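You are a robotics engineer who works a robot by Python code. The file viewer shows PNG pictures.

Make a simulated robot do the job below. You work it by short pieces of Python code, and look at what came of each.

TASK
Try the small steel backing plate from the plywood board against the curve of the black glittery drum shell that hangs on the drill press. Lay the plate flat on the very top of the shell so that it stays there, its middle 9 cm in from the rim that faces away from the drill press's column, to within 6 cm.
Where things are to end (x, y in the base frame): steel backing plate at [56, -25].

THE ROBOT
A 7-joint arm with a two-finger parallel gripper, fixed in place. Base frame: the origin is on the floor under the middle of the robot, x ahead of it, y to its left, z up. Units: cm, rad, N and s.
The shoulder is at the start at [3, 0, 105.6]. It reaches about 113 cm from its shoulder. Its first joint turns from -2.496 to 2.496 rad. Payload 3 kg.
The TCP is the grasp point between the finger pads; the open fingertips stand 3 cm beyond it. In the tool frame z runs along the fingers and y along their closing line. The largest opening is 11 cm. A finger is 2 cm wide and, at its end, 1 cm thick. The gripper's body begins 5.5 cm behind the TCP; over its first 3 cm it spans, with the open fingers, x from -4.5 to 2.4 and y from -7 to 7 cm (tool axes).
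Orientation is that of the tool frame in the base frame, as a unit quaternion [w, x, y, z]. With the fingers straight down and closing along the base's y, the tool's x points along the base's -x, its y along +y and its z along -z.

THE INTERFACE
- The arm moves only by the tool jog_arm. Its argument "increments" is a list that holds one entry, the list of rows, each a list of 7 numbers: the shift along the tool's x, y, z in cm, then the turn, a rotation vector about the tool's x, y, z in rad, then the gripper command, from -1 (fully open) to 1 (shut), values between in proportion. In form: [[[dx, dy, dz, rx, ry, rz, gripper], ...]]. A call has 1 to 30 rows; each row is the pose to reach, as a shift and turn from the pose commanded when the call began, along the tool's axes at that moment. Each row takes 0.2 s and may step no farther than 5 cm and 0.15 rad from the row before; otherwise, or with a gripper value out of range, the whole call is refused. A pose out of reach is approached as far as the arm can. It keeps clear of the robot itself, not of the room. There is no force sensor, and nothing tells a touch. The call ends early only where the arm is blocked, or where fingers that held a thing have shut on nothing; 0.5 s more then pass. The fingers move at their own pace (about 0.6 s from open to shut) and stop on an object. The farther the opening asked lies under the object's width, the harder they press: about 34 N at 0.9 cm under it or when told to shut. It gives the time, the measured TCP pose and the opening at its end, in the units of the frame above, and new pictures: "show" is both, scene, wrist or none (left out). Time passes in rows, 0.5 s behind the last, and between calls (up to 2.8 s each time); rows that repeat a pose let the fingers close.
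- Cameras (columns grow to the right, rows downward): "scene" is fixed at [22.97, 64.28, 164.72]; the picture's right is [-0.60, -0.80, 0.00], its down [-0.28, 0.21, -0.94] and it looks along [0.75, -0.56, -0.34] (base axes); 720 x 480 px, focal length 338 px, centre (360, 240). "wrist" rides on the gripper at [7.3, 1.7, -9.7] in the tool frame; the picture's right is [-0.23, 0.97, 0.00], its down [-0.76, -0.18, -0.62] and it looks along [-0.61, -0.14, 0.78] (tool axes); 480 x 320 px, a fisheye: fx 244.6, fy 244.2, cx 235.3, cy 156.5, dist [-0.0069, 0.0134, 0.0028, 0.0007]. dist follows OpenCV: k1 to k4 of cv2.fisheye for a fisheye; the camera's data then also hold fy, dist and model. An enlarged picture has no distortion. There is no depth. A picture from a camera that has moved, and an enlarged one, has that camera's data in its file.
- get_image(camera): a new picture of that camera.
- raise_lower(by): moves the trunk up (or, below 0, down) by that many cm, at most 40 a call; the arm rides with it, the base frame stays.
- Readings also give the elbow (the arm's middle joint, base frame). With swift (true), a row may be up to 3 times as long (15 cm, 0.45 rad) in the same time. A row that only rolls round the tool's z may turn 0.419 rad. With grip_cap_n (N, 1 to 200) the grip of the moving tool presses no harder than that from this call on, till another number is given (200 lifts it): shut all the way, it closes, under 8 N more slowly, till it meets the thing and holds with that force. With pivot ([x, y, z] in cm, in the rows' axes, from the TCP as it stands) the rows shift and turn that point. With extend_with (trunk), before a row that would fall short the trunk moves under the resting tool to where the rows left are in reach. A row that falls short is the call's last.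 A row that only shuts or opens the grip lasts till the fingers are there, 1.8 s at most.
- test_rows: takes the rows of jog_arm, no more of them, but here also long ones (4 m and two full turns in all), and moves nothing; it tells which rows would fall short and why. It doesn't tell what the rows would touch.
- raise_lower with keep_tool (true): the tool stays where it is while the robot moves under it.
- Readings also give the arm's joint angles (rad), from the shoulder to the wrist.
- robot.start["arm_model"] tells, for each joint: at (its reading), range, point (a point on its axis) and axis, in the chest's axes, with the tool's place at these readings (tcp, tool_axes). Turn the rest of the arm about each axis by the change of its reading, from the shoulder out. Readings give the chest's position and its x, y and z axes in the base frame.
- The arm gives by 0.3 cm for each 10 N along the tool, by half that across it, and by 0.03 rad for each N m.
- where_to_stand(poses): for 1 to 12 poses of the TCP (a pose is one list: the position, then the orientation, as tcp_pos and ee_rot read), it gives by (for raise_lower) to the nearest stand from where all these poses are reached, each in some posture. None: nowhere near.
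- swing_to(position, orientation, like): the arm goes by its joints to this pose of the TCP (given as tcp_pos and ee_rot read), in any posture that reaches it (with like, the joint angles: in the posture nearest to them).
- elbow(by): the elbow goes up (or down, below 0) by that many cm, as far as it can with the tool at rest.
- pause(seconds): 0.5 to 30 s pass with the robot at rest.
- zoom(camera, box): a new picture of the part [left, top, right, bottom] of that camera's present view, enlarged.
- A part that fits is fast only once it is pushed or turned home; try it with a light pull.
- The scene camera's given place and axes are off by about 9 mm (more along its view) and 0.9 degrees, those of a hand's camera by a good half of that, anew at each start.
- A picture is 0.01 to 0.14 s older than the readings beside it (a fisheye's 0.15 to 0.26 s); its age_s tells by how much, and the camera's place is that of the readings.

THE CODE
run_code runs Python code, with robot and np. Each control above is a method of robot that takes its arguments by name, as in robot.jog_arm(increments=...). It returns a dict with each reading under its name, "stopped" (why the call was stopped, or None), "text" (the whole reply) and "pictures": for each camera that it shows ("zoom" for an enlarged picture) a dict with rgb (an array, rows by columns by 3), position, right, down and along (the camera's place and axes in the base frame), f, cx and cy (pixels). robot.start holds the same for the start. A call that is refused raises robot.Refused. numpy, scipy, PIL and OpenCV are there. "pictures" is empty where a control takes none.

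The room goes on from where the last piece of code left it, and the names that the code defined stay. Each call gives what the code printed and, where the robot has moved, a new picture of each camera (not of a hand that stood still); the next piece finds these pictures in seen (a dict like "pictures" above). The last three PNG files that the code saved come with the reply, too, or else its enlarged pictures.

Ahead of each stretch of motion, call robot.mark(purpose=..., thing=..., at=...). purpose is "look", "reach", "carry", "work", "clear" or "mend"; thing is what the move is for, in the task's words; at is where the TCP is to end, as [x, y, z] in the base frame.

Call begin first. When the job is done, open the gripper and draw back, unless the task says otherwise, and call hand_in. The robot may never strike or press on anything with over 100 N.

Request:
begin()

```text
The code runs in /workdir/runs/start0.
time_s: 0.0
tcp_pos: [39.83, 9.39, 146.32]
ee_rot: [0.0, 0.0, 1.0, 0.0]
opening: 10.99
joint angles: [-0.054, 0.024, -0.087, 0.257, 0.194, 0.677, 0.154]
elbow: [16.64, 5.9, 167.2]
trunk travel left (down, up): [-43.4, 5.6]
chest position: [0.17, 0.05, 113.87]
chest axes: [[1.0, 0.0, -0.0003], [0.0, 1.0, 0.0], [0.0003, 0.0, 1.0]]
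at 0 s; pictures: scene, wrist
```

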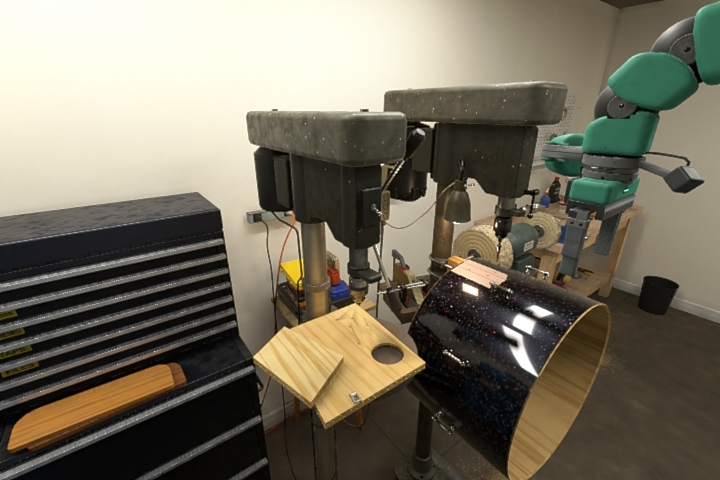

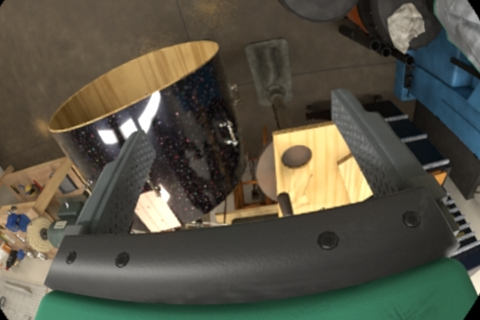

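```python
import json
s=robot.start
print({k:v for k,v in s.items() if k not in('pictures',)})
for k,p in s['pictures'].items():
    print(k,{a:b for a,b in p.items() if a!='rgb'})
z1=robot.zoom(camera='scene',box=[325,375,385,415])
z2=robot.zoom(camera='scene',box=[240,280,450,440])
z3=robot.zoom(camera='scene',box=[390,200,660,480])
for z in (z1,z2,z3):
    print({a:b for a,b in z['pictures']['zoom'].items() if a!='rgb'}, z['pictures']['zoom']['rgb'].shape)
```

```text
{'stopped': None, 'text': 'time_s: 0.0\ntcp_pos: [39.83, 9.39, 146.32]\nee_rot: [0.0, 0.0, 1.0, 0.0]\nopening: 10.99\njoint angles: [-0.054, 0.024, -0.087, 0.257, 0.194, 0.677, 0.154]\nelbow: [16.64, 5.9, 167.2]\ntrunk travel left (down, up): [-43.4, 5.6]\nchest position: [0.17, 0.05, 113.87]\nchest axes: [[1.0, 0.0, -0.0003], [0.0, 1.0, 0.0], [0.0003, 0.0, 1.0]]', 'time_s': 0.0, 'tcp_pos': [39.83, 9.39, 146.32], 'ee_rot': [0.0, 0.0, 1.0, 0.0], 'opening': 10.99, 'joint angles': [-0.054, 0.024, -0.087, 0.257, 0.194, 0.677, 0.154], 'elbow': [16.64, 5.9, 167.2], 'trunk travel left (down, up)': [-43.4, 5.6], 'chest position': [0.17, 0.05, 113.87], 'chest axes': [[1.0, 0.0, -0.0003], [0.0, 1.0, 0.0], [0.0003, 0.0, 1.0]], 'arm_model': {'at': [-0.05411, 0.02374, -0.08709, 0.25709, 0.19408, 0.67789, 0.15411], 'range': [[-2.46091, 2.46091], [-0.41888, 0.64577], [-0.62832, 0.62832], [-0.29671, 0.64577], [-2.86234, 2.86234], [-0.68068, 0.68068], [-3.00197, 3.00197]], 'point': [[2.96, 0.0, -8.35], [3.47, 0.03, 14.53], [4.45, 0.71, 28.86], [16.34, 5.79, 53.26], [22.71, 6.78, 56.48], [39.7, 9.42, 52.16], [39.7, 9.42, 46.16]], 'axis': [[0.0003, 0.0, -1.0], [-0.1624, 2.9956, 0.0], [1.992, 0.108, -0.142], [-0.2624, 3.931, -0.6916], [0.8841, 0.1376, 0.4466], [-0.4609, 2.9644, -0.0008], [0.0004, -0.0002, -1.0]], 'slides':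 [False, False, False, False, False, False, False], 'tcp': [39.71, 9.42, 32.66], 'tool_axes': [[-1.0, -0.0002, -0.0004], [-0.0002, 1.0, -0.0002], [0.0004, -0.0002, -1.0]]}}
scene {'position': array([ 22.97,  64.28, 164.72]), 'right': array([-0.5986, -0.801 ,  0.    ]), 'down': array([-0.2755,  0.2059, -0.939 ]), 'along': array([ 0.7522, -0.5621, -0.3439]), 'f': 337.5, 'cx': 360.0, 'cy': 240.0, 'age_s': 0.089}
wrist {'position': array([ 32.72,  11.2 , 156.05]), 'right': array([0.2258, 0.9742, 0.0014]), 'down': array([ 0.7614, -0.1774,  0.6234]), 'along': array([ 0.6076, -0.1398, -0.7819]), 'f': 244.6, 'cx': 235.3, 'cy': 156.5, 'fy': 244.2, 'dist': array([-0.0069,  0.0134,  0.0028,  0.0007]), 'model': 'fisheye', 'age_s': 0.227}
{'position': array([ 22.97,  64.28, 164.72]), 'right': array([-0.5986, -0.801 ,  0.    ]), 'down': array([-0.2755,  0.2059, -0.939 ]), 'along': array([ 0.7522, -0.5621, -0.3439]), 'f': 4049.8, 'cx': 420.0, 'cy': -1620.0, 'age_s': 0.089} (480, 720, 3)
{'position': array([ 22.97,  64.28, 164.72]), 'right': array([-0.5986, -0.801 ,  0.    ]), 'down': array([-0.2755,  0.2059, -0.939 ]), 'along': array([ 0.7522, -0.5621, -0.3439]), 'f': 1012.4, 'cx': 405.0, 'cy': -120.0, 'age_s': 0.089} (480, 720, 3)
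{'position': array([ 22.97,  64.28, 164.72]), 'right': array([-0.5986, -0.801 ,  0.    ]), 'down': array([-0.2755,  0.2059, -0.939 ]), 'along': array([ 0.7522, -0.5621, -0.3439]), 'f': 578.5, 'cx': 102.9, 'cy': 68.6, 'age_s': 0.089} (480, 720, 3)
at 0 s; pictures: 002_zoom.png, 003_zoom.png, 004_zoom.png
```

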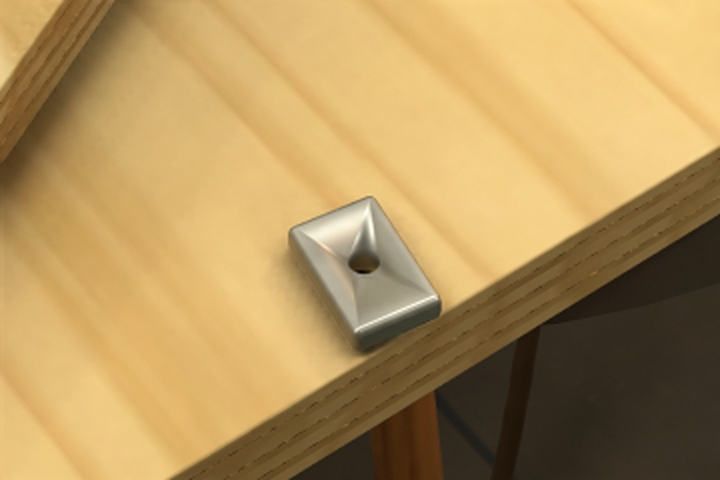

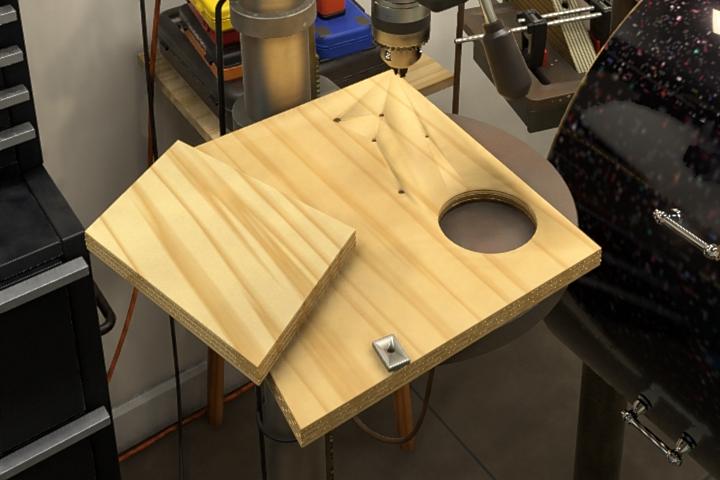

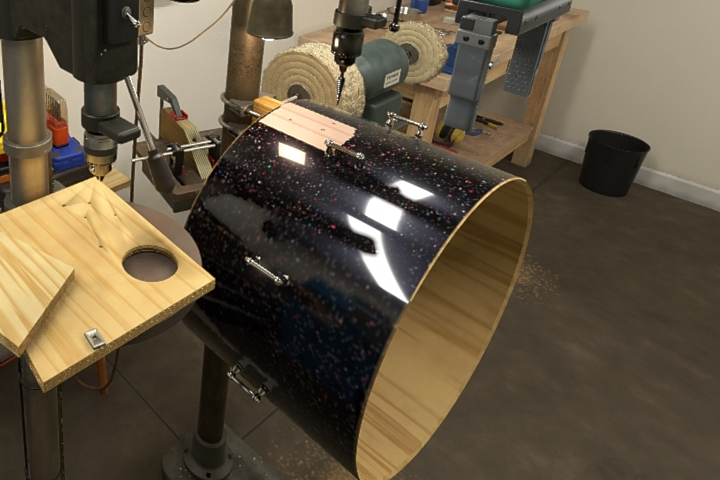

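```python
from PIL import Image
import cv2
w1=robot.zoom(camera='wrist',box=[255,105,390,215])
w2=robot.zoom(camera='wrist',box=[30,20,270,240])
w3=robot.get_image(camera='wrist')
Image.fromarray(w3['pictures']['wrist']['rgb']).resize((1440,960),Image.LANCZOS).save('w0.png')
Image.fromarray(w1['pictures']['zoom']['rgb']).save('w1.png')
Image.fromarray(w2['pictures']['zoom']['rgb']).save('w2.png')
for z in (w1,w2):
    print({a:b for a,b in z['pictures']['zoom'].items() if a!='rgb'}, z['pictures']['zoom']['rgb'].shape)
```

```text
{'position': array([ 32.72,  11.2 , 156.05]), 'right': array([0.2258, 0.9742, 0.0014]), 'down': array([ 0.7614, -0.1774,  0.6234]), 'along': array([ 0.6076, -0.1398, -0.7819]), 'f': 716.8, 'cx': -58.2, 'cy': 227.1, 'age_s': 0.227} (480, 480, 3)
{'position': array([ 32.72,  11.2 , 156.05]), 'right': array([0.2258, 0.9742, 0.0014]), 'down': array([ 0.7614, -0.1774,  0.6234]), 'along': array([ 0.6076, -0.1398, -0.7819]), 'f': 330.4, 'cx': 426.9, 'cy': 303.2, 'age_s': 0.227} (480, 480, 3)
at 0 s; pictures: w0.png, w1.png, w2.png
```

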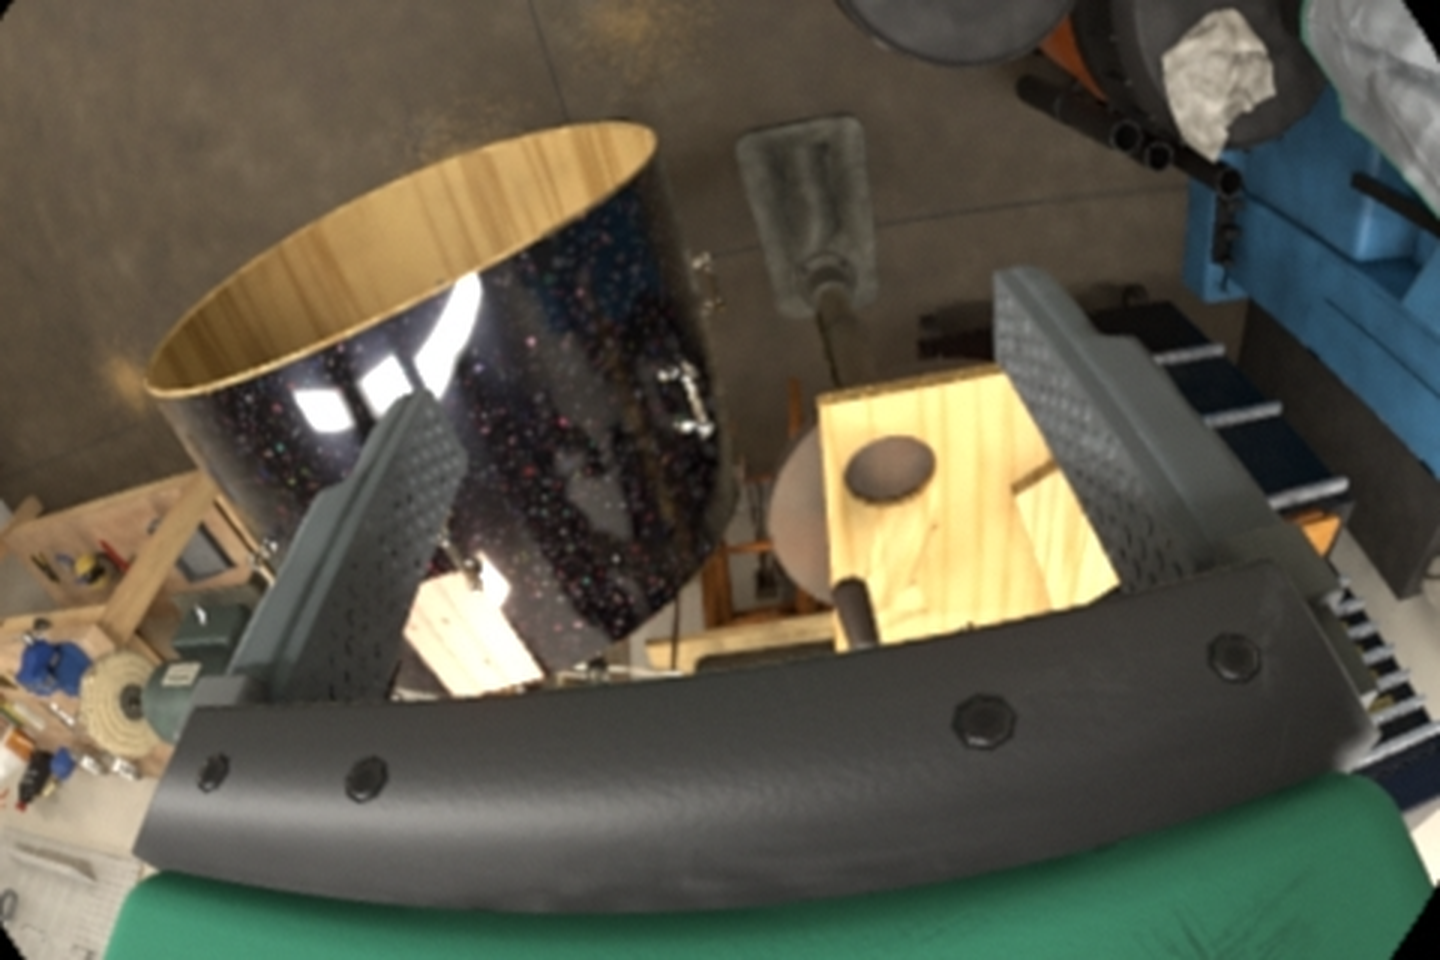

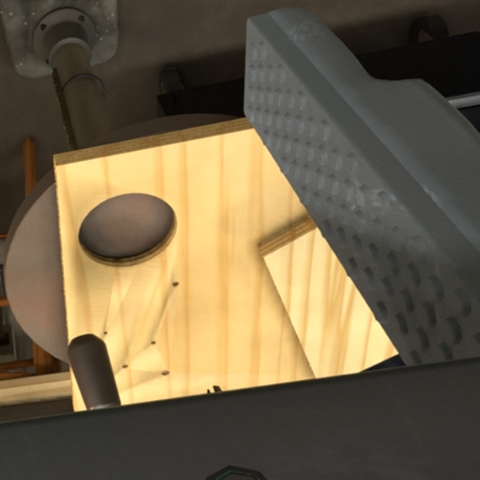

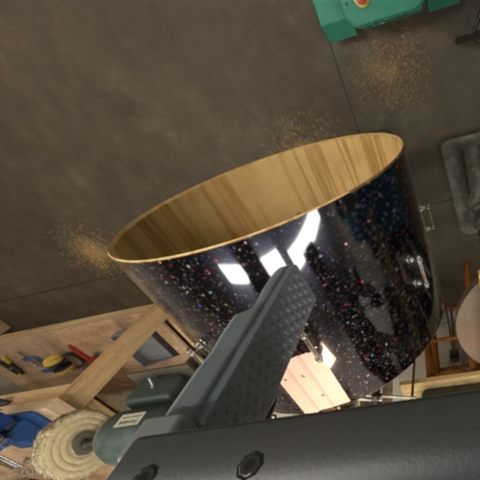

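```python
def ray(p,u,v):
    if p.get('model')=='fisheye':
        K=np.array([[p['f'],0,p['cx']],[0,p['fy'],p['cy']],[0,0,1]])
        x,y=cv2.fisheye.undistortPoints(np.array([[[u,v]]],float),K,np.array(p['dist']))[0,0]
    else:
        x=(u-p['cx'])/p['f'];y=(v-p['cy'])/p['f']
    d=p['right']*x+p['down']*y+p['along']
    return np.array(p['position'],float),d/np.linalg.norm(d)
def tri(*rs):
    A=np.zeros((3,3));b=np.zeros(3)
    for o,d in rs:
        M=np.eye(3)-np.outer(d,d);A+=M;b+=M@o
    X=np.linalg.solve(A,b)
    return X,[np.linalg.norm(np.cross(X-o,d)) for o,d in rs]
def onz(r,z):
    o,d=r;return o+d*(z-o[2])/d[2]
def proj(p,X):
    d=np.asarray(X)-p['position']
    x=d@p['right'];y=d@p['down'];z=d@p['along']
    if p.get('model')=='fisheye':
        r=np.hypot(x,y);th=np.arctan2(r,z);k=p['dist']
        td=th*(1+k[0]*th**2+k[1]*th**4+k[2]*th**6+k[3]*th**8)
        return np.stack([p['cx']+p['f']*td*x/r,p['cy']+p['fy']*td*y/r],-1)
    return np.stack([p['cx']+p['f']*x/z,p['cy']+p['f']*y/z],-1)
Z=lambda r:r['pictures']['zoom']
np.set_printoptions(precision=2,suppress=True)
prs=[((601,249),(56,165)),((488,221),(127,230)),((401,191),(175,284)),((427,136),(105,333)),((374,140),(153,342)),((381,115),(124,366)),((337,120),(164,373)),((355,231),(262,256))]
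for a,b in prs:
    print(tri(ray(Z(z2),*a),ray(Z(w1),*b)))
for z in (104,106,108,110):
    print(z,[onz(ray(Z(z1),*c),z) for c in [(290,229),(372,196),(440,298),(358,335)]])
s1=robot.zoom(camera='scene',box=[430,220,570,320])
s2=robot.zoom(camera='scene',box=[470,290,650,480])
s3=robot.zoom(camera='scene',box=[520,170,680,300])
```

```text
(array([ 65.38,  12.96, 109.64]), [np.float64(0.4810670523572601), np.float64(0.4810670523572482)])
(array([ 73.26,  17.9 , 109.6 ]), [np.float64(0.49216520930749824), np.float64(0.49216520930750207)])
(array([ 80.26,  21.59, 109.89]), [np.float64(0.547819881624781), np.float64(0.5478198816247856)])
(array([ 85.15,  14.98, 109.96]), [np.float64(0.5765645801156533), np.float64(0.5765645801156625)])
(array([ 87.46,  19.32, 110.  ]), [np.float64(0.6156406713022899), np.float64(0.6156406713022935)])
(array([ 90.47,  16.39, 109.91]), [np.float64(0.6383646781875666), np.float64(0.6383646781875678)])
(array([ 92.38,  20.18, 109.9 ]), [np.float64(0.5890776945079632), np.float64(0.5890776945079415)])
(array([ 77.17,  28.42, 111.22]), [np.float64(0.448483485269377), np.float64(0.4484834852693742)])
104 [array([ 73.71,  29.51, 104.  ]), array([ 73.43,  27.74, 104.  ]), array([ 70.61,  28.2 , 104.  ]), array([ 70.83,  29.97, 104.  ])]
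106 [array([ 72.04,  30.66, 106.  ]), array([ 71.77,  28.95, 106.  ]), array([ 69.04,  29.39, 106.  ]), array([ 69.25,  31.1 , 106.  ])]
108 [array([ 70.37,  31.8 , 108.  ]), array([ 70.11,  30.15, 108.  ]), array([ 67.47,  30.58, 108.  ]), array([ 67.68,  32.23, 108.  ])]
110 [array([ 68.7 ,  32.95, 110.  ]), array([ 68.45,  31.36, 110.  ]), array([ 65.9 ,  31.77, 110.  ]), array([ 66.1 ,  33.36, 110.  ])]
at 0 s; pictures: 008_zoom.png, 009_zoom.png, 010_zoom.png
```

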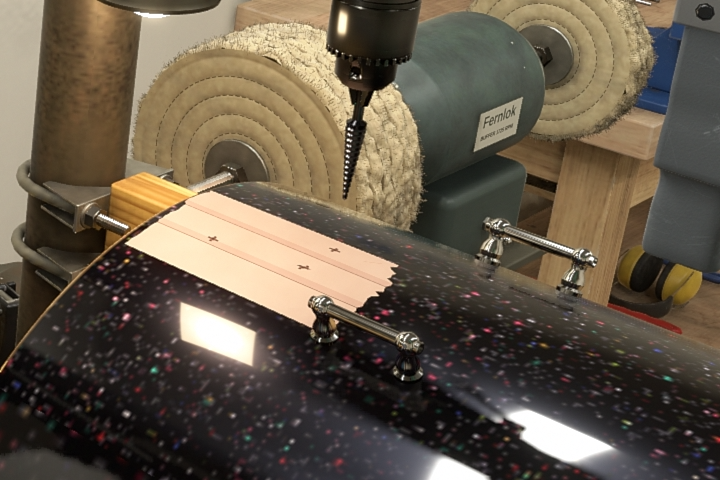

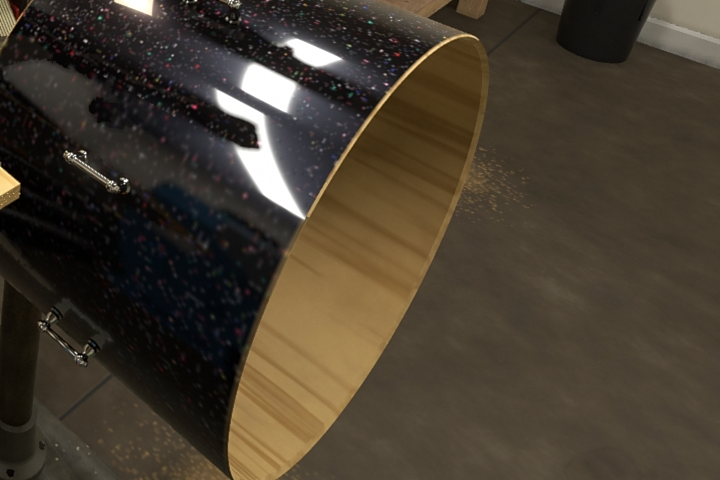

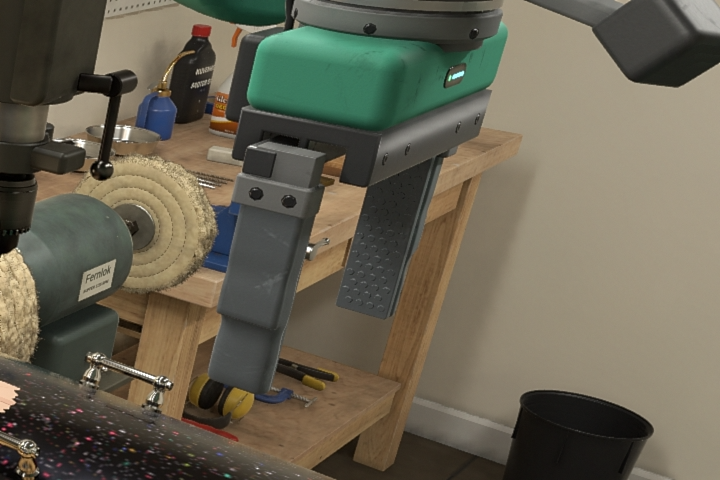

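```python
T=np.array(s['tcp_pos'])
wl=robot.zoom(camera='wrist',box=[100,110,180,190])
wr=robot.zoom(camera='wrist',box=[310,70,390,150])
def draw(p,pts,fn,col=(255,0,0),sc=1):
    im=np.ascontiguousarray(p['rgb']).copy()
    if sc!=1: im=cv2.resize(im,None,fx=sc,fy=sc,interpolation=cv2.INTER_CUBIC)
    for q in proj(p,np.array(pts)):
        cv2.circle(im,(int(round(q[0]*sc)),int(round(q[1]*sc))),2,col,-1)
    Image.fromarray(im).save(fn)
pts=[T+[dx,dy,-3] for dx in(-1,1) for dy in(-6.5,-5.5,5.5,6.5)]
for p,fn in((Z(s3),'a.png'),(Z(wl),'b.png'),(Z(wr),'c.png')):
    draw(p,pts,fn,sc=2); print(proj(p,np.array(pts)),p['f'])
```

```text
[[392.9  329.96]
 [383.86 335.53]
 [270.1  405.64]
 [258.26 412.94]
 [340.92 315.6 ]
 [331.59 320.87]
 [214.71 386.94]
 [202.59 393.79]] 1246.1
[[ 208.98  129.38]
 [ 283.98  113.37]
 [1214.23  -85.26]
 [1309.7  -105.65]
 [ 284.64  255.38]
 [ 354.57  241.7 ]
 [1213.69   73.61]
 [1301.     56.52]] 1209.6
[[-807.96  353.01]
 [-742.88  339.11]
 [  64.32  166.76]
 [ 147.16  149.07]
 [-742.31  462.34]
 [-681.62  450.47]
 [  63.85  304.61]
 [ 139.61  289.79]] 1049.6
at 0 s; pictures: a.png, b.png, c.png
```

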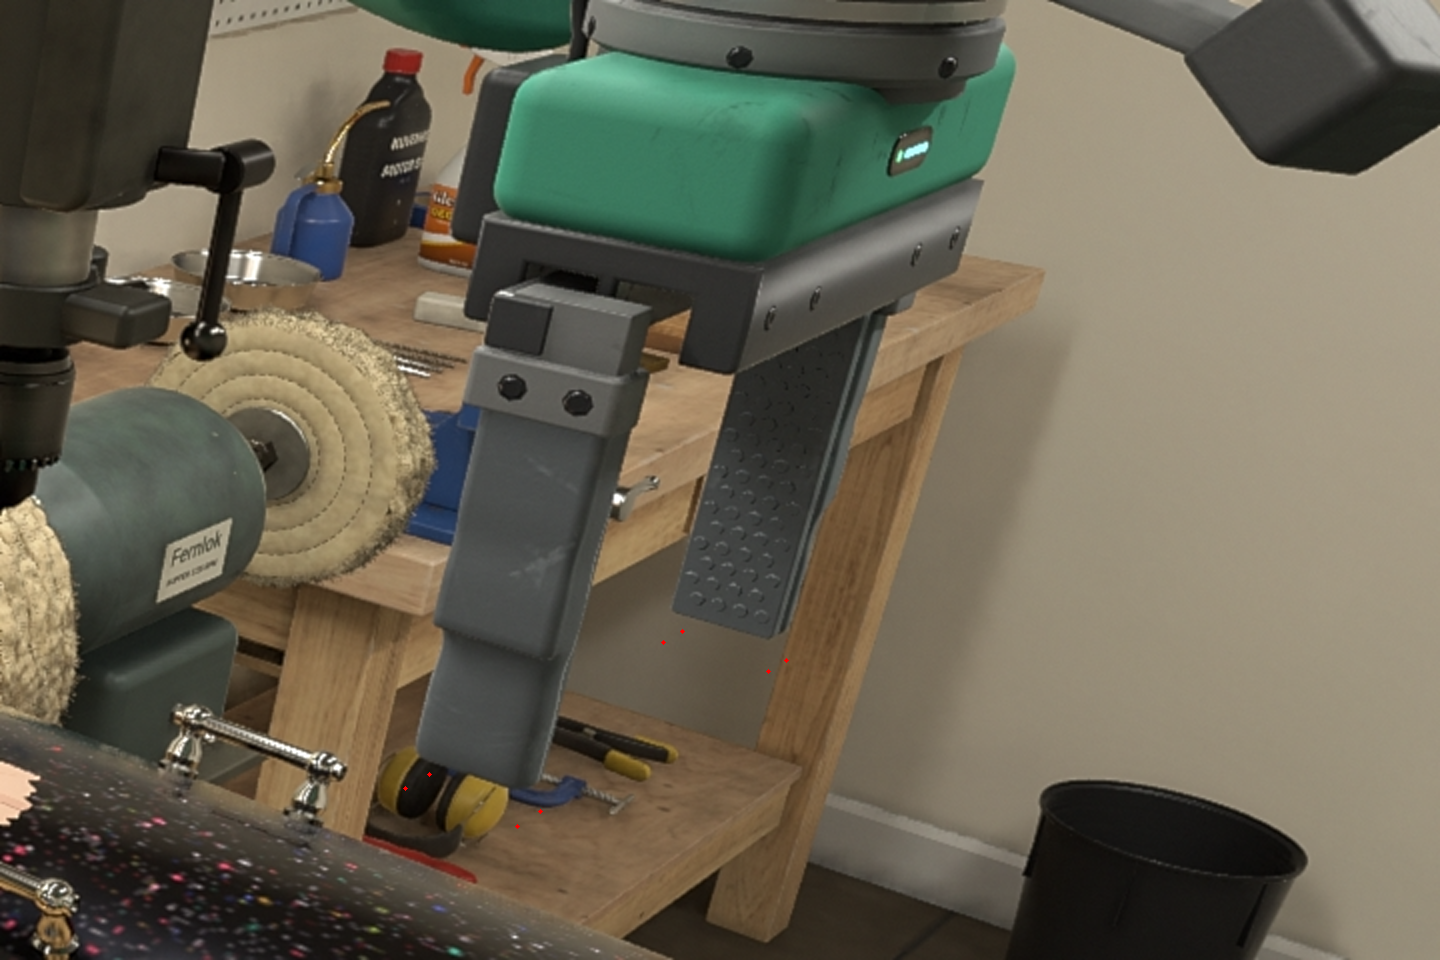

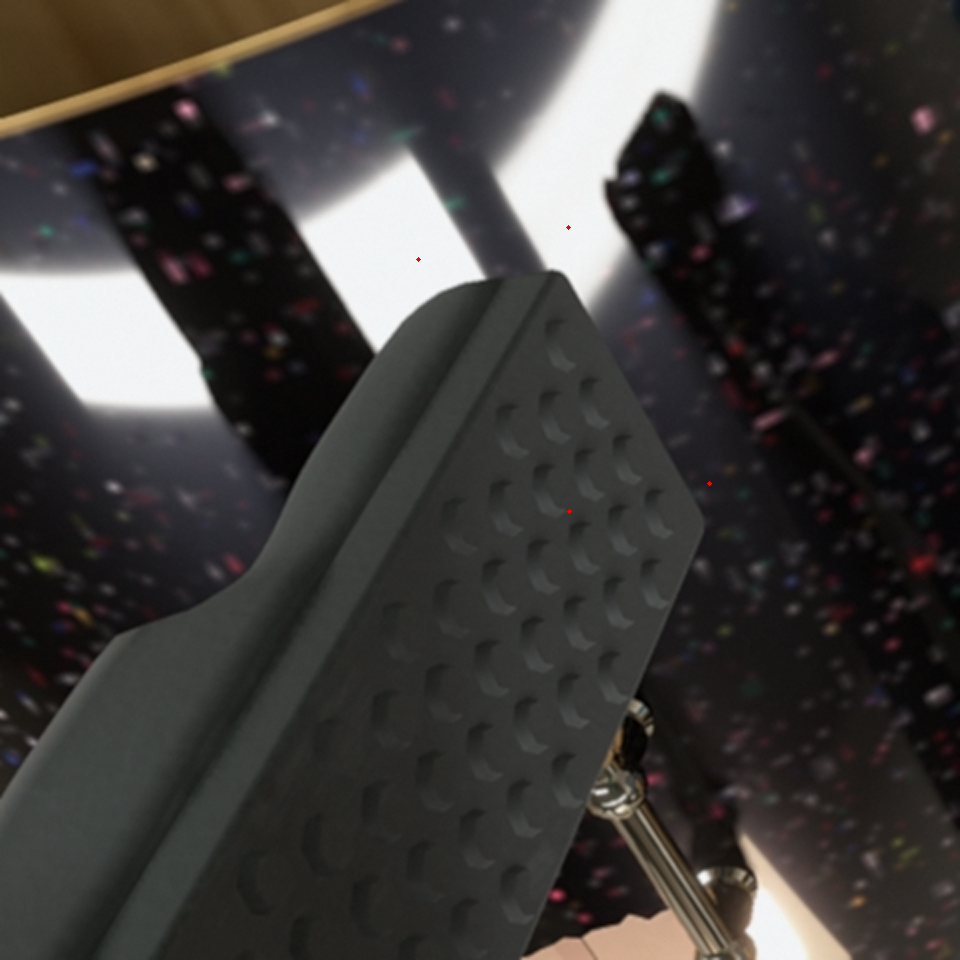

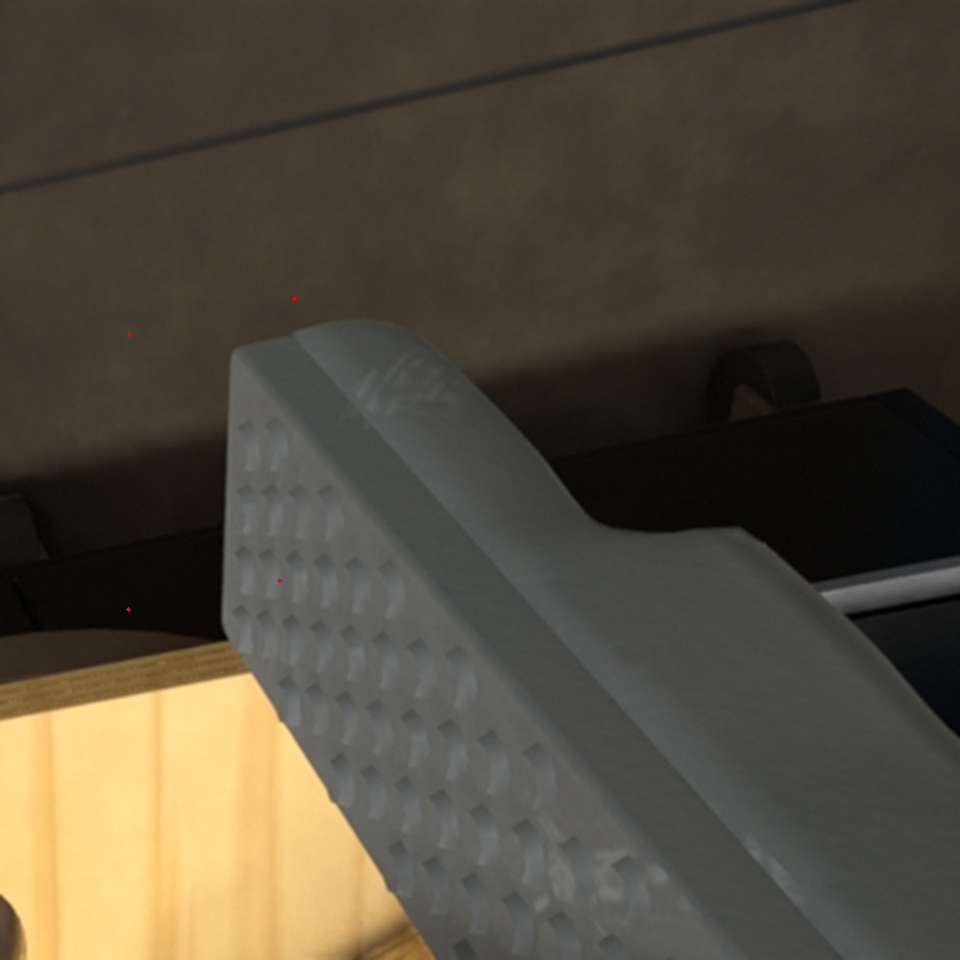

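```python
from scipy.optimize import least_squares
from scipy.spatial.transform import Rotation as Rot
def Rq(q): return Rot.from_quat([q[1],q[2],q[3],q[0]]).as_matrix()
def corr(p,c):
    # c: shift (cam axes), rotvec (cam axes)
    M=np.stack([p['right'],p['down'],p['along']],1)
    q=dict(p); M2=M@Rot.from_rotvec(c[3:6]).as_matrix()
    q['position']=np.array(p['position'])+M@c[:3]
    q['right'],q['down'],q['along']=M2.T
    return q
wd=robot.zoom(camera='wrist',box=[40,25,230,145])
sd=robot.zoom(camera='scene',box=[490,295,630,480])
Image.fromarray(Z(wd)['rgb']).resize((1440,1440),Image.BICUBIC).save('a.png')
Image.fromarray(Z(sd)['rgb']).resize((1440,960),Image.BICUBIC).save('b.png')
print(Z(wd)['rgb'].shape,Z(sd)['rgb'].shape)
```

```text
(480, 480, 3) (480, 720, 3)
at 0 s; pictures: a.png, b.png
```

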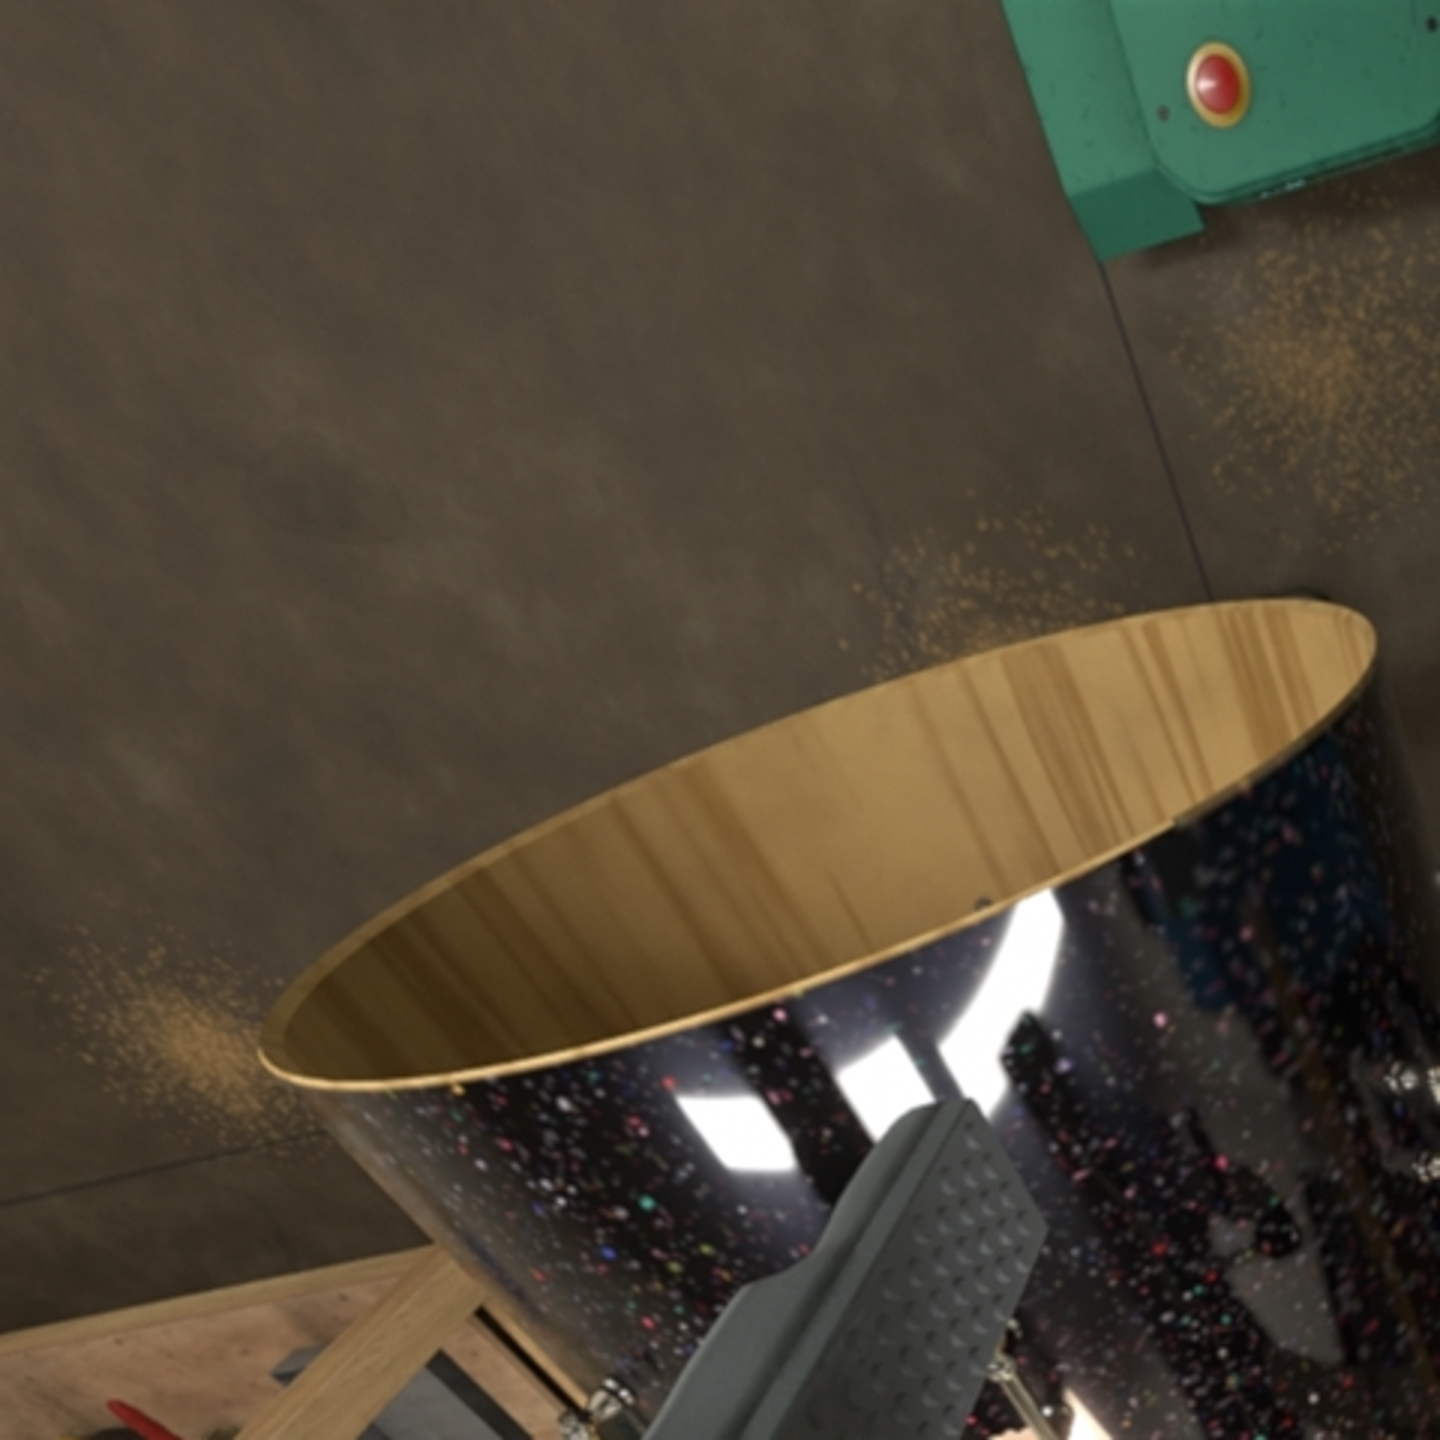

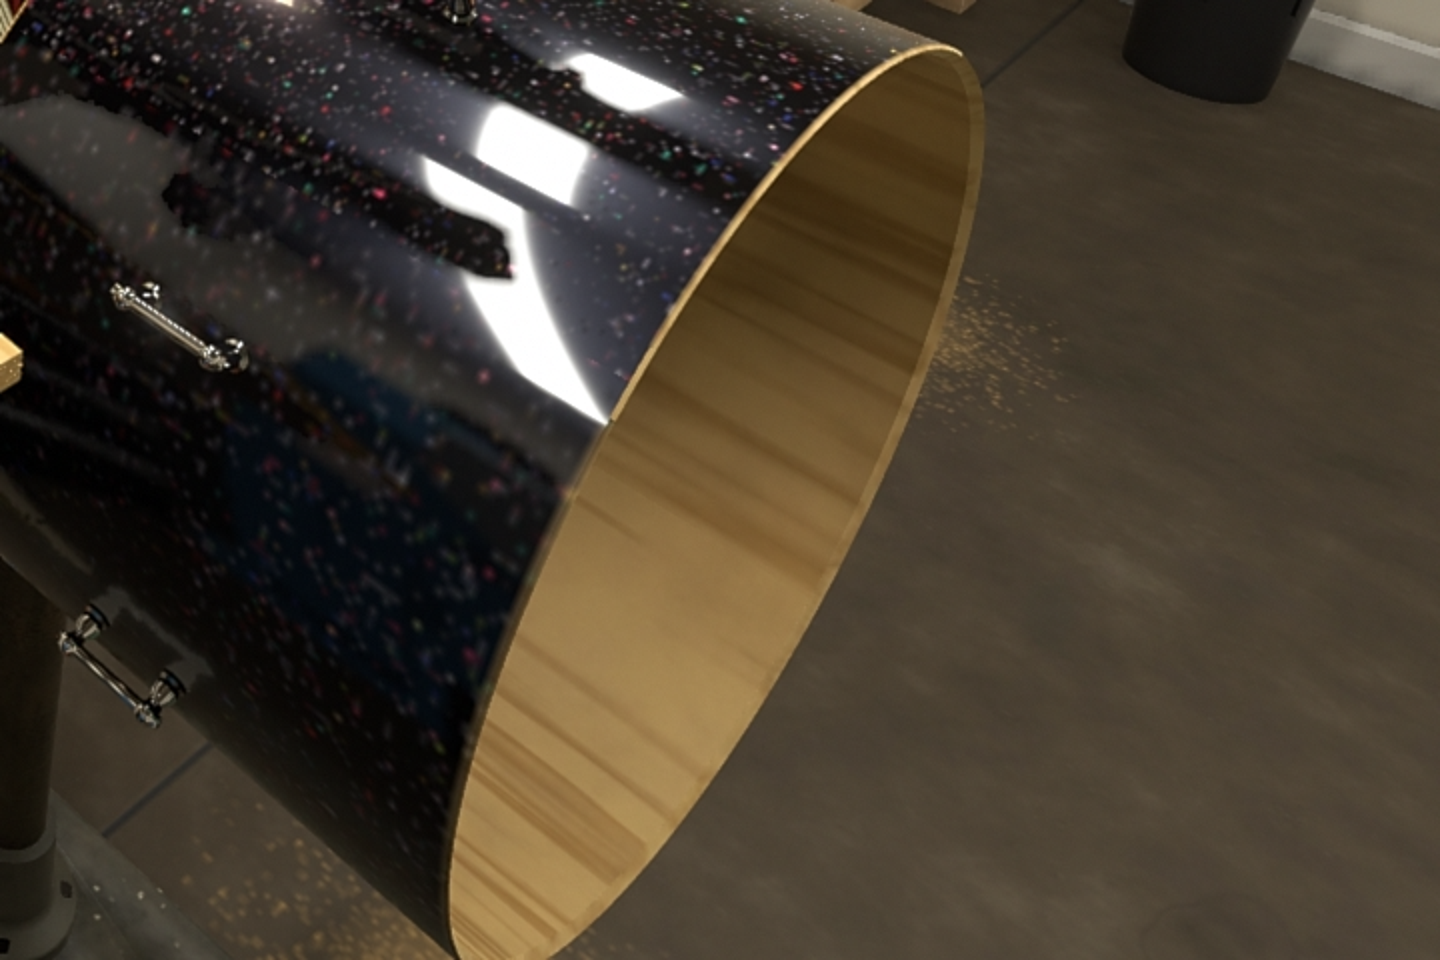

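```python
rimW=np.array([(260,1050),(300,1087),(360,1091),(500,1074),(700,1027),(900,951),(1100,866),(1250,790),(1340,722),(1377,640),(1340,605),(1280,598),(1150,612),(1000,648),(800,712),(600,793),(450,872),(320,960),(275,1010)])/3
rimS=np.array([(940,44),(880,66),(800,135),(720,240),(610,415),(530,570),(470,740),(447,890),(560,950),(660,850),(760,715),(850,550),(920,395),(970,230),(985,130),(970,65)])/2
def circ_res(p,uv,C,yaw,R,pitch=0):
    n=np.array([np.cos(yaw)*np.cos(pitch),np.sin(yaw)*np.cos(pitch),np.sin(pitch)])
    a=np.array([-np.sin(yaw),np.cos(yaw),0]);b=np.cross(n,a)
    t=np.linspace(0,2*np.pi,721)
    P=proj(p,C+R*(np.outer(np.cos(t),a)+np.outer(np.sin(t),b)))
    out=[]
    for q in uv:
        i=np.argmin(np.linalg.norm((P[:-1]+P[1:])/2-q,axis=1));e=P[i+1]-P[i];e/=np.linalg.norm(e)
        d=q-P[i];out.append(e[0]*d[1]-e[1]*d[0])
    return np.array(out)
fw=[(Z(wl),(558/2,268/2),T+[-1,-5.5,-3]),(Z(wl),(708/2,522/2),T+[1,-5.5,-3]),(Z(wr),(231/2,349/2),T+[-1,5.5,-3]),(Z(wr),(222/2,630/2),T+[1,5.5,-3])]
fs=[(Z(s3),(771/2,640/2),T+[-1,-5.5,-3]),(Z(s3),(671/2,611/2),T+[1,-5.5,-3]),(Z(s3),(531/2,791/2),T+[-1,6.4,-3]),(Z(s3),(414/2,754/2),T+[1,6.4,-3])]
def res(x):
    cs,cw=x[:6],x[6:12];C=x[12:15];yaw,R=x[15:17]
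    r=[cs[:3]/[.6,.6,.9],cs[3:]/.01,cw[:3]/.35,cw[3:]/.006]
    for p,uv,X in fw: r.append((proj(corr(p,cw),X)-uv)/3)
    for p,uv,X in fs: r.append((proj(corr(p,cs),X)-uv)/2.5)
    zs=[]
    for a,b in prs:
        ra,rb=ray(corr(Z(z2),cs),*a),ray(corr(Z(w1),cw),*b)
        n=np.cross(ra[1],rb[1]);n/=np.linalg.norm(n)
        r.append([(ra[0]-rb[0])@n/0.15]);zs.append(tri(ra,rb)[0][2])
    r.append((np.array(zs[:7])-np.mean(zs[:7]))/.15)
    r.append(circ_res(corr(Z(wd),cw),rimW,C,yaw,R)/1)
    r.append(circ_res(corr(Z(sd),cs),rimS,C,yaw,R)/1.5)
    return np.concatenate(r)
x0=np.r_[np.zeros(12),47,-25,95,0,28]
sol=least_squares(res,x0,x_scale=np.r_[[1]*3,[.01]*3,[1]*3,[.01]*3,1,1,1,.01,1])
np.set_printoptions(precision=3,suppress=True)
print(sol.x,sol.cost);print(np.sqrt(np.diag(np.linalg.inv(sol.jac.T@sol.jac))));print(sol.fun)
cs,cw=sol.x[:6],sol.x[6:12]
for a,b in prs: print(tri(ray(corr(Z(z2),cs),*a),ray(corr(Z(w1),cw),*b))[0])
for z in (109.5,110,110.5,111):
    print(z,[onz(ray(corr(Z(z1),cs),*c),z) for c in [(290,229),(372,196),(440,298),(358,335)]])
```

```text
[ -0.129   0.09   -0.362  -0.012  -0.004  -0.002  -0.201  -0.463   0.816
  -0.011  -0.005   0.001  47.002 -23.624  91.928  -0.004  27.032] 22.094395503386707
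[0.266 0.261 0.519 0.003 0.004 0.003 0.071 0.034 0.044 0.002 0.004 0.003
 0.225 0.56  0.807 0.003 0.346]
[-0.215  0.15  -0.402 -1.212 -0.404 -0.22  -0.574 -1.323  2.33  -1.849
 -0.806  0.232  0.195 -0.848  0.445  1.02  -0.313 -0.996 -0.44   0.669
  0.871 -0.009  0.093 -0.066 -1.223 -0.034  0.111 -0.229  0.325 -0.046
  0.24   0.052  0.467  0.387 -0.386 -0.602 -0.56  -1.206  0.471  0.614
  0.796 -0.011 -0.104  0.269 -0.936 -0.155  0.594 -0.143  1.925  0.804
 -1.718 -1.78   1.733 -0.511 -0.853 -0.591  0.056  0.065 -0.394  0.145
  0.028  0.689 -0.476 -0.017 -0.44   0.669  0.28  -1.068 -0.515  0.613
 -0.22   0.092 -0.781  0.134 -0.137  0.425 -0.225  0.215]
[ 66.491  12.347 107.489]
[ 74.65   17.412 107.392]
[ 81.914  21.194 107.643]
[ 87.017  14.378 107.665]
[ 89.414  18.849 107.692]
[ 92.555  15.824 107.571]
[ 94.526  19.733 107.557]
[ 78.683  28.224 109.063]
109.5 [array([ 67.956,  33.922, 109.5  ]), array([ 67.708,  32.336, 109.5  ]), array([ 65.192,  32.721, 109.5  ]), array([ 65.388,  34.306, 109.5  ])]
110 [array([ 67.547,  34.2  , 110.   ]), array([ 67.301,  32.628, 110.   ]), array([ 64.808,  33.009, 110.   ]), array([ 65.002,  34.58 , 110.   ])]
110.5 [array([ 67.138,  34.477, 110.5  ]), array([ 66.894,  32.92 , 110.5  ]), array([ 64.424,  33.298, 110.5  ]), array([ 64.616,  34.854, 110.5  ])]
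111 [array([ 66.729,  34.755, 111.   ]), array([ 66.488,  33.212, 111.   ]), array([ 64.04 ,  33.586, 111.   ]), array([ 64.231,  35.129, 111.   ])]
at 0 s; pictures: none, as the robot has not moved
```

```python
d1=robot.zoom(camera='scene',box=[230,90,470,330])
d2=robot.zoom(camera='scene',box=[320,240,440,320])
d3=robot.zoom(camera='scene',box=[480,0,720,290])
for d,fn in((d1,'a.png'),(d2,'b.png'),(d3,'c.png')):
    Image.fromarray(Z(d)['rgb']).resize((1440,960),Image.BICUBIC).save(fn)
```

```text
at 0 s; pictures: a.png, b.png, c.png
```

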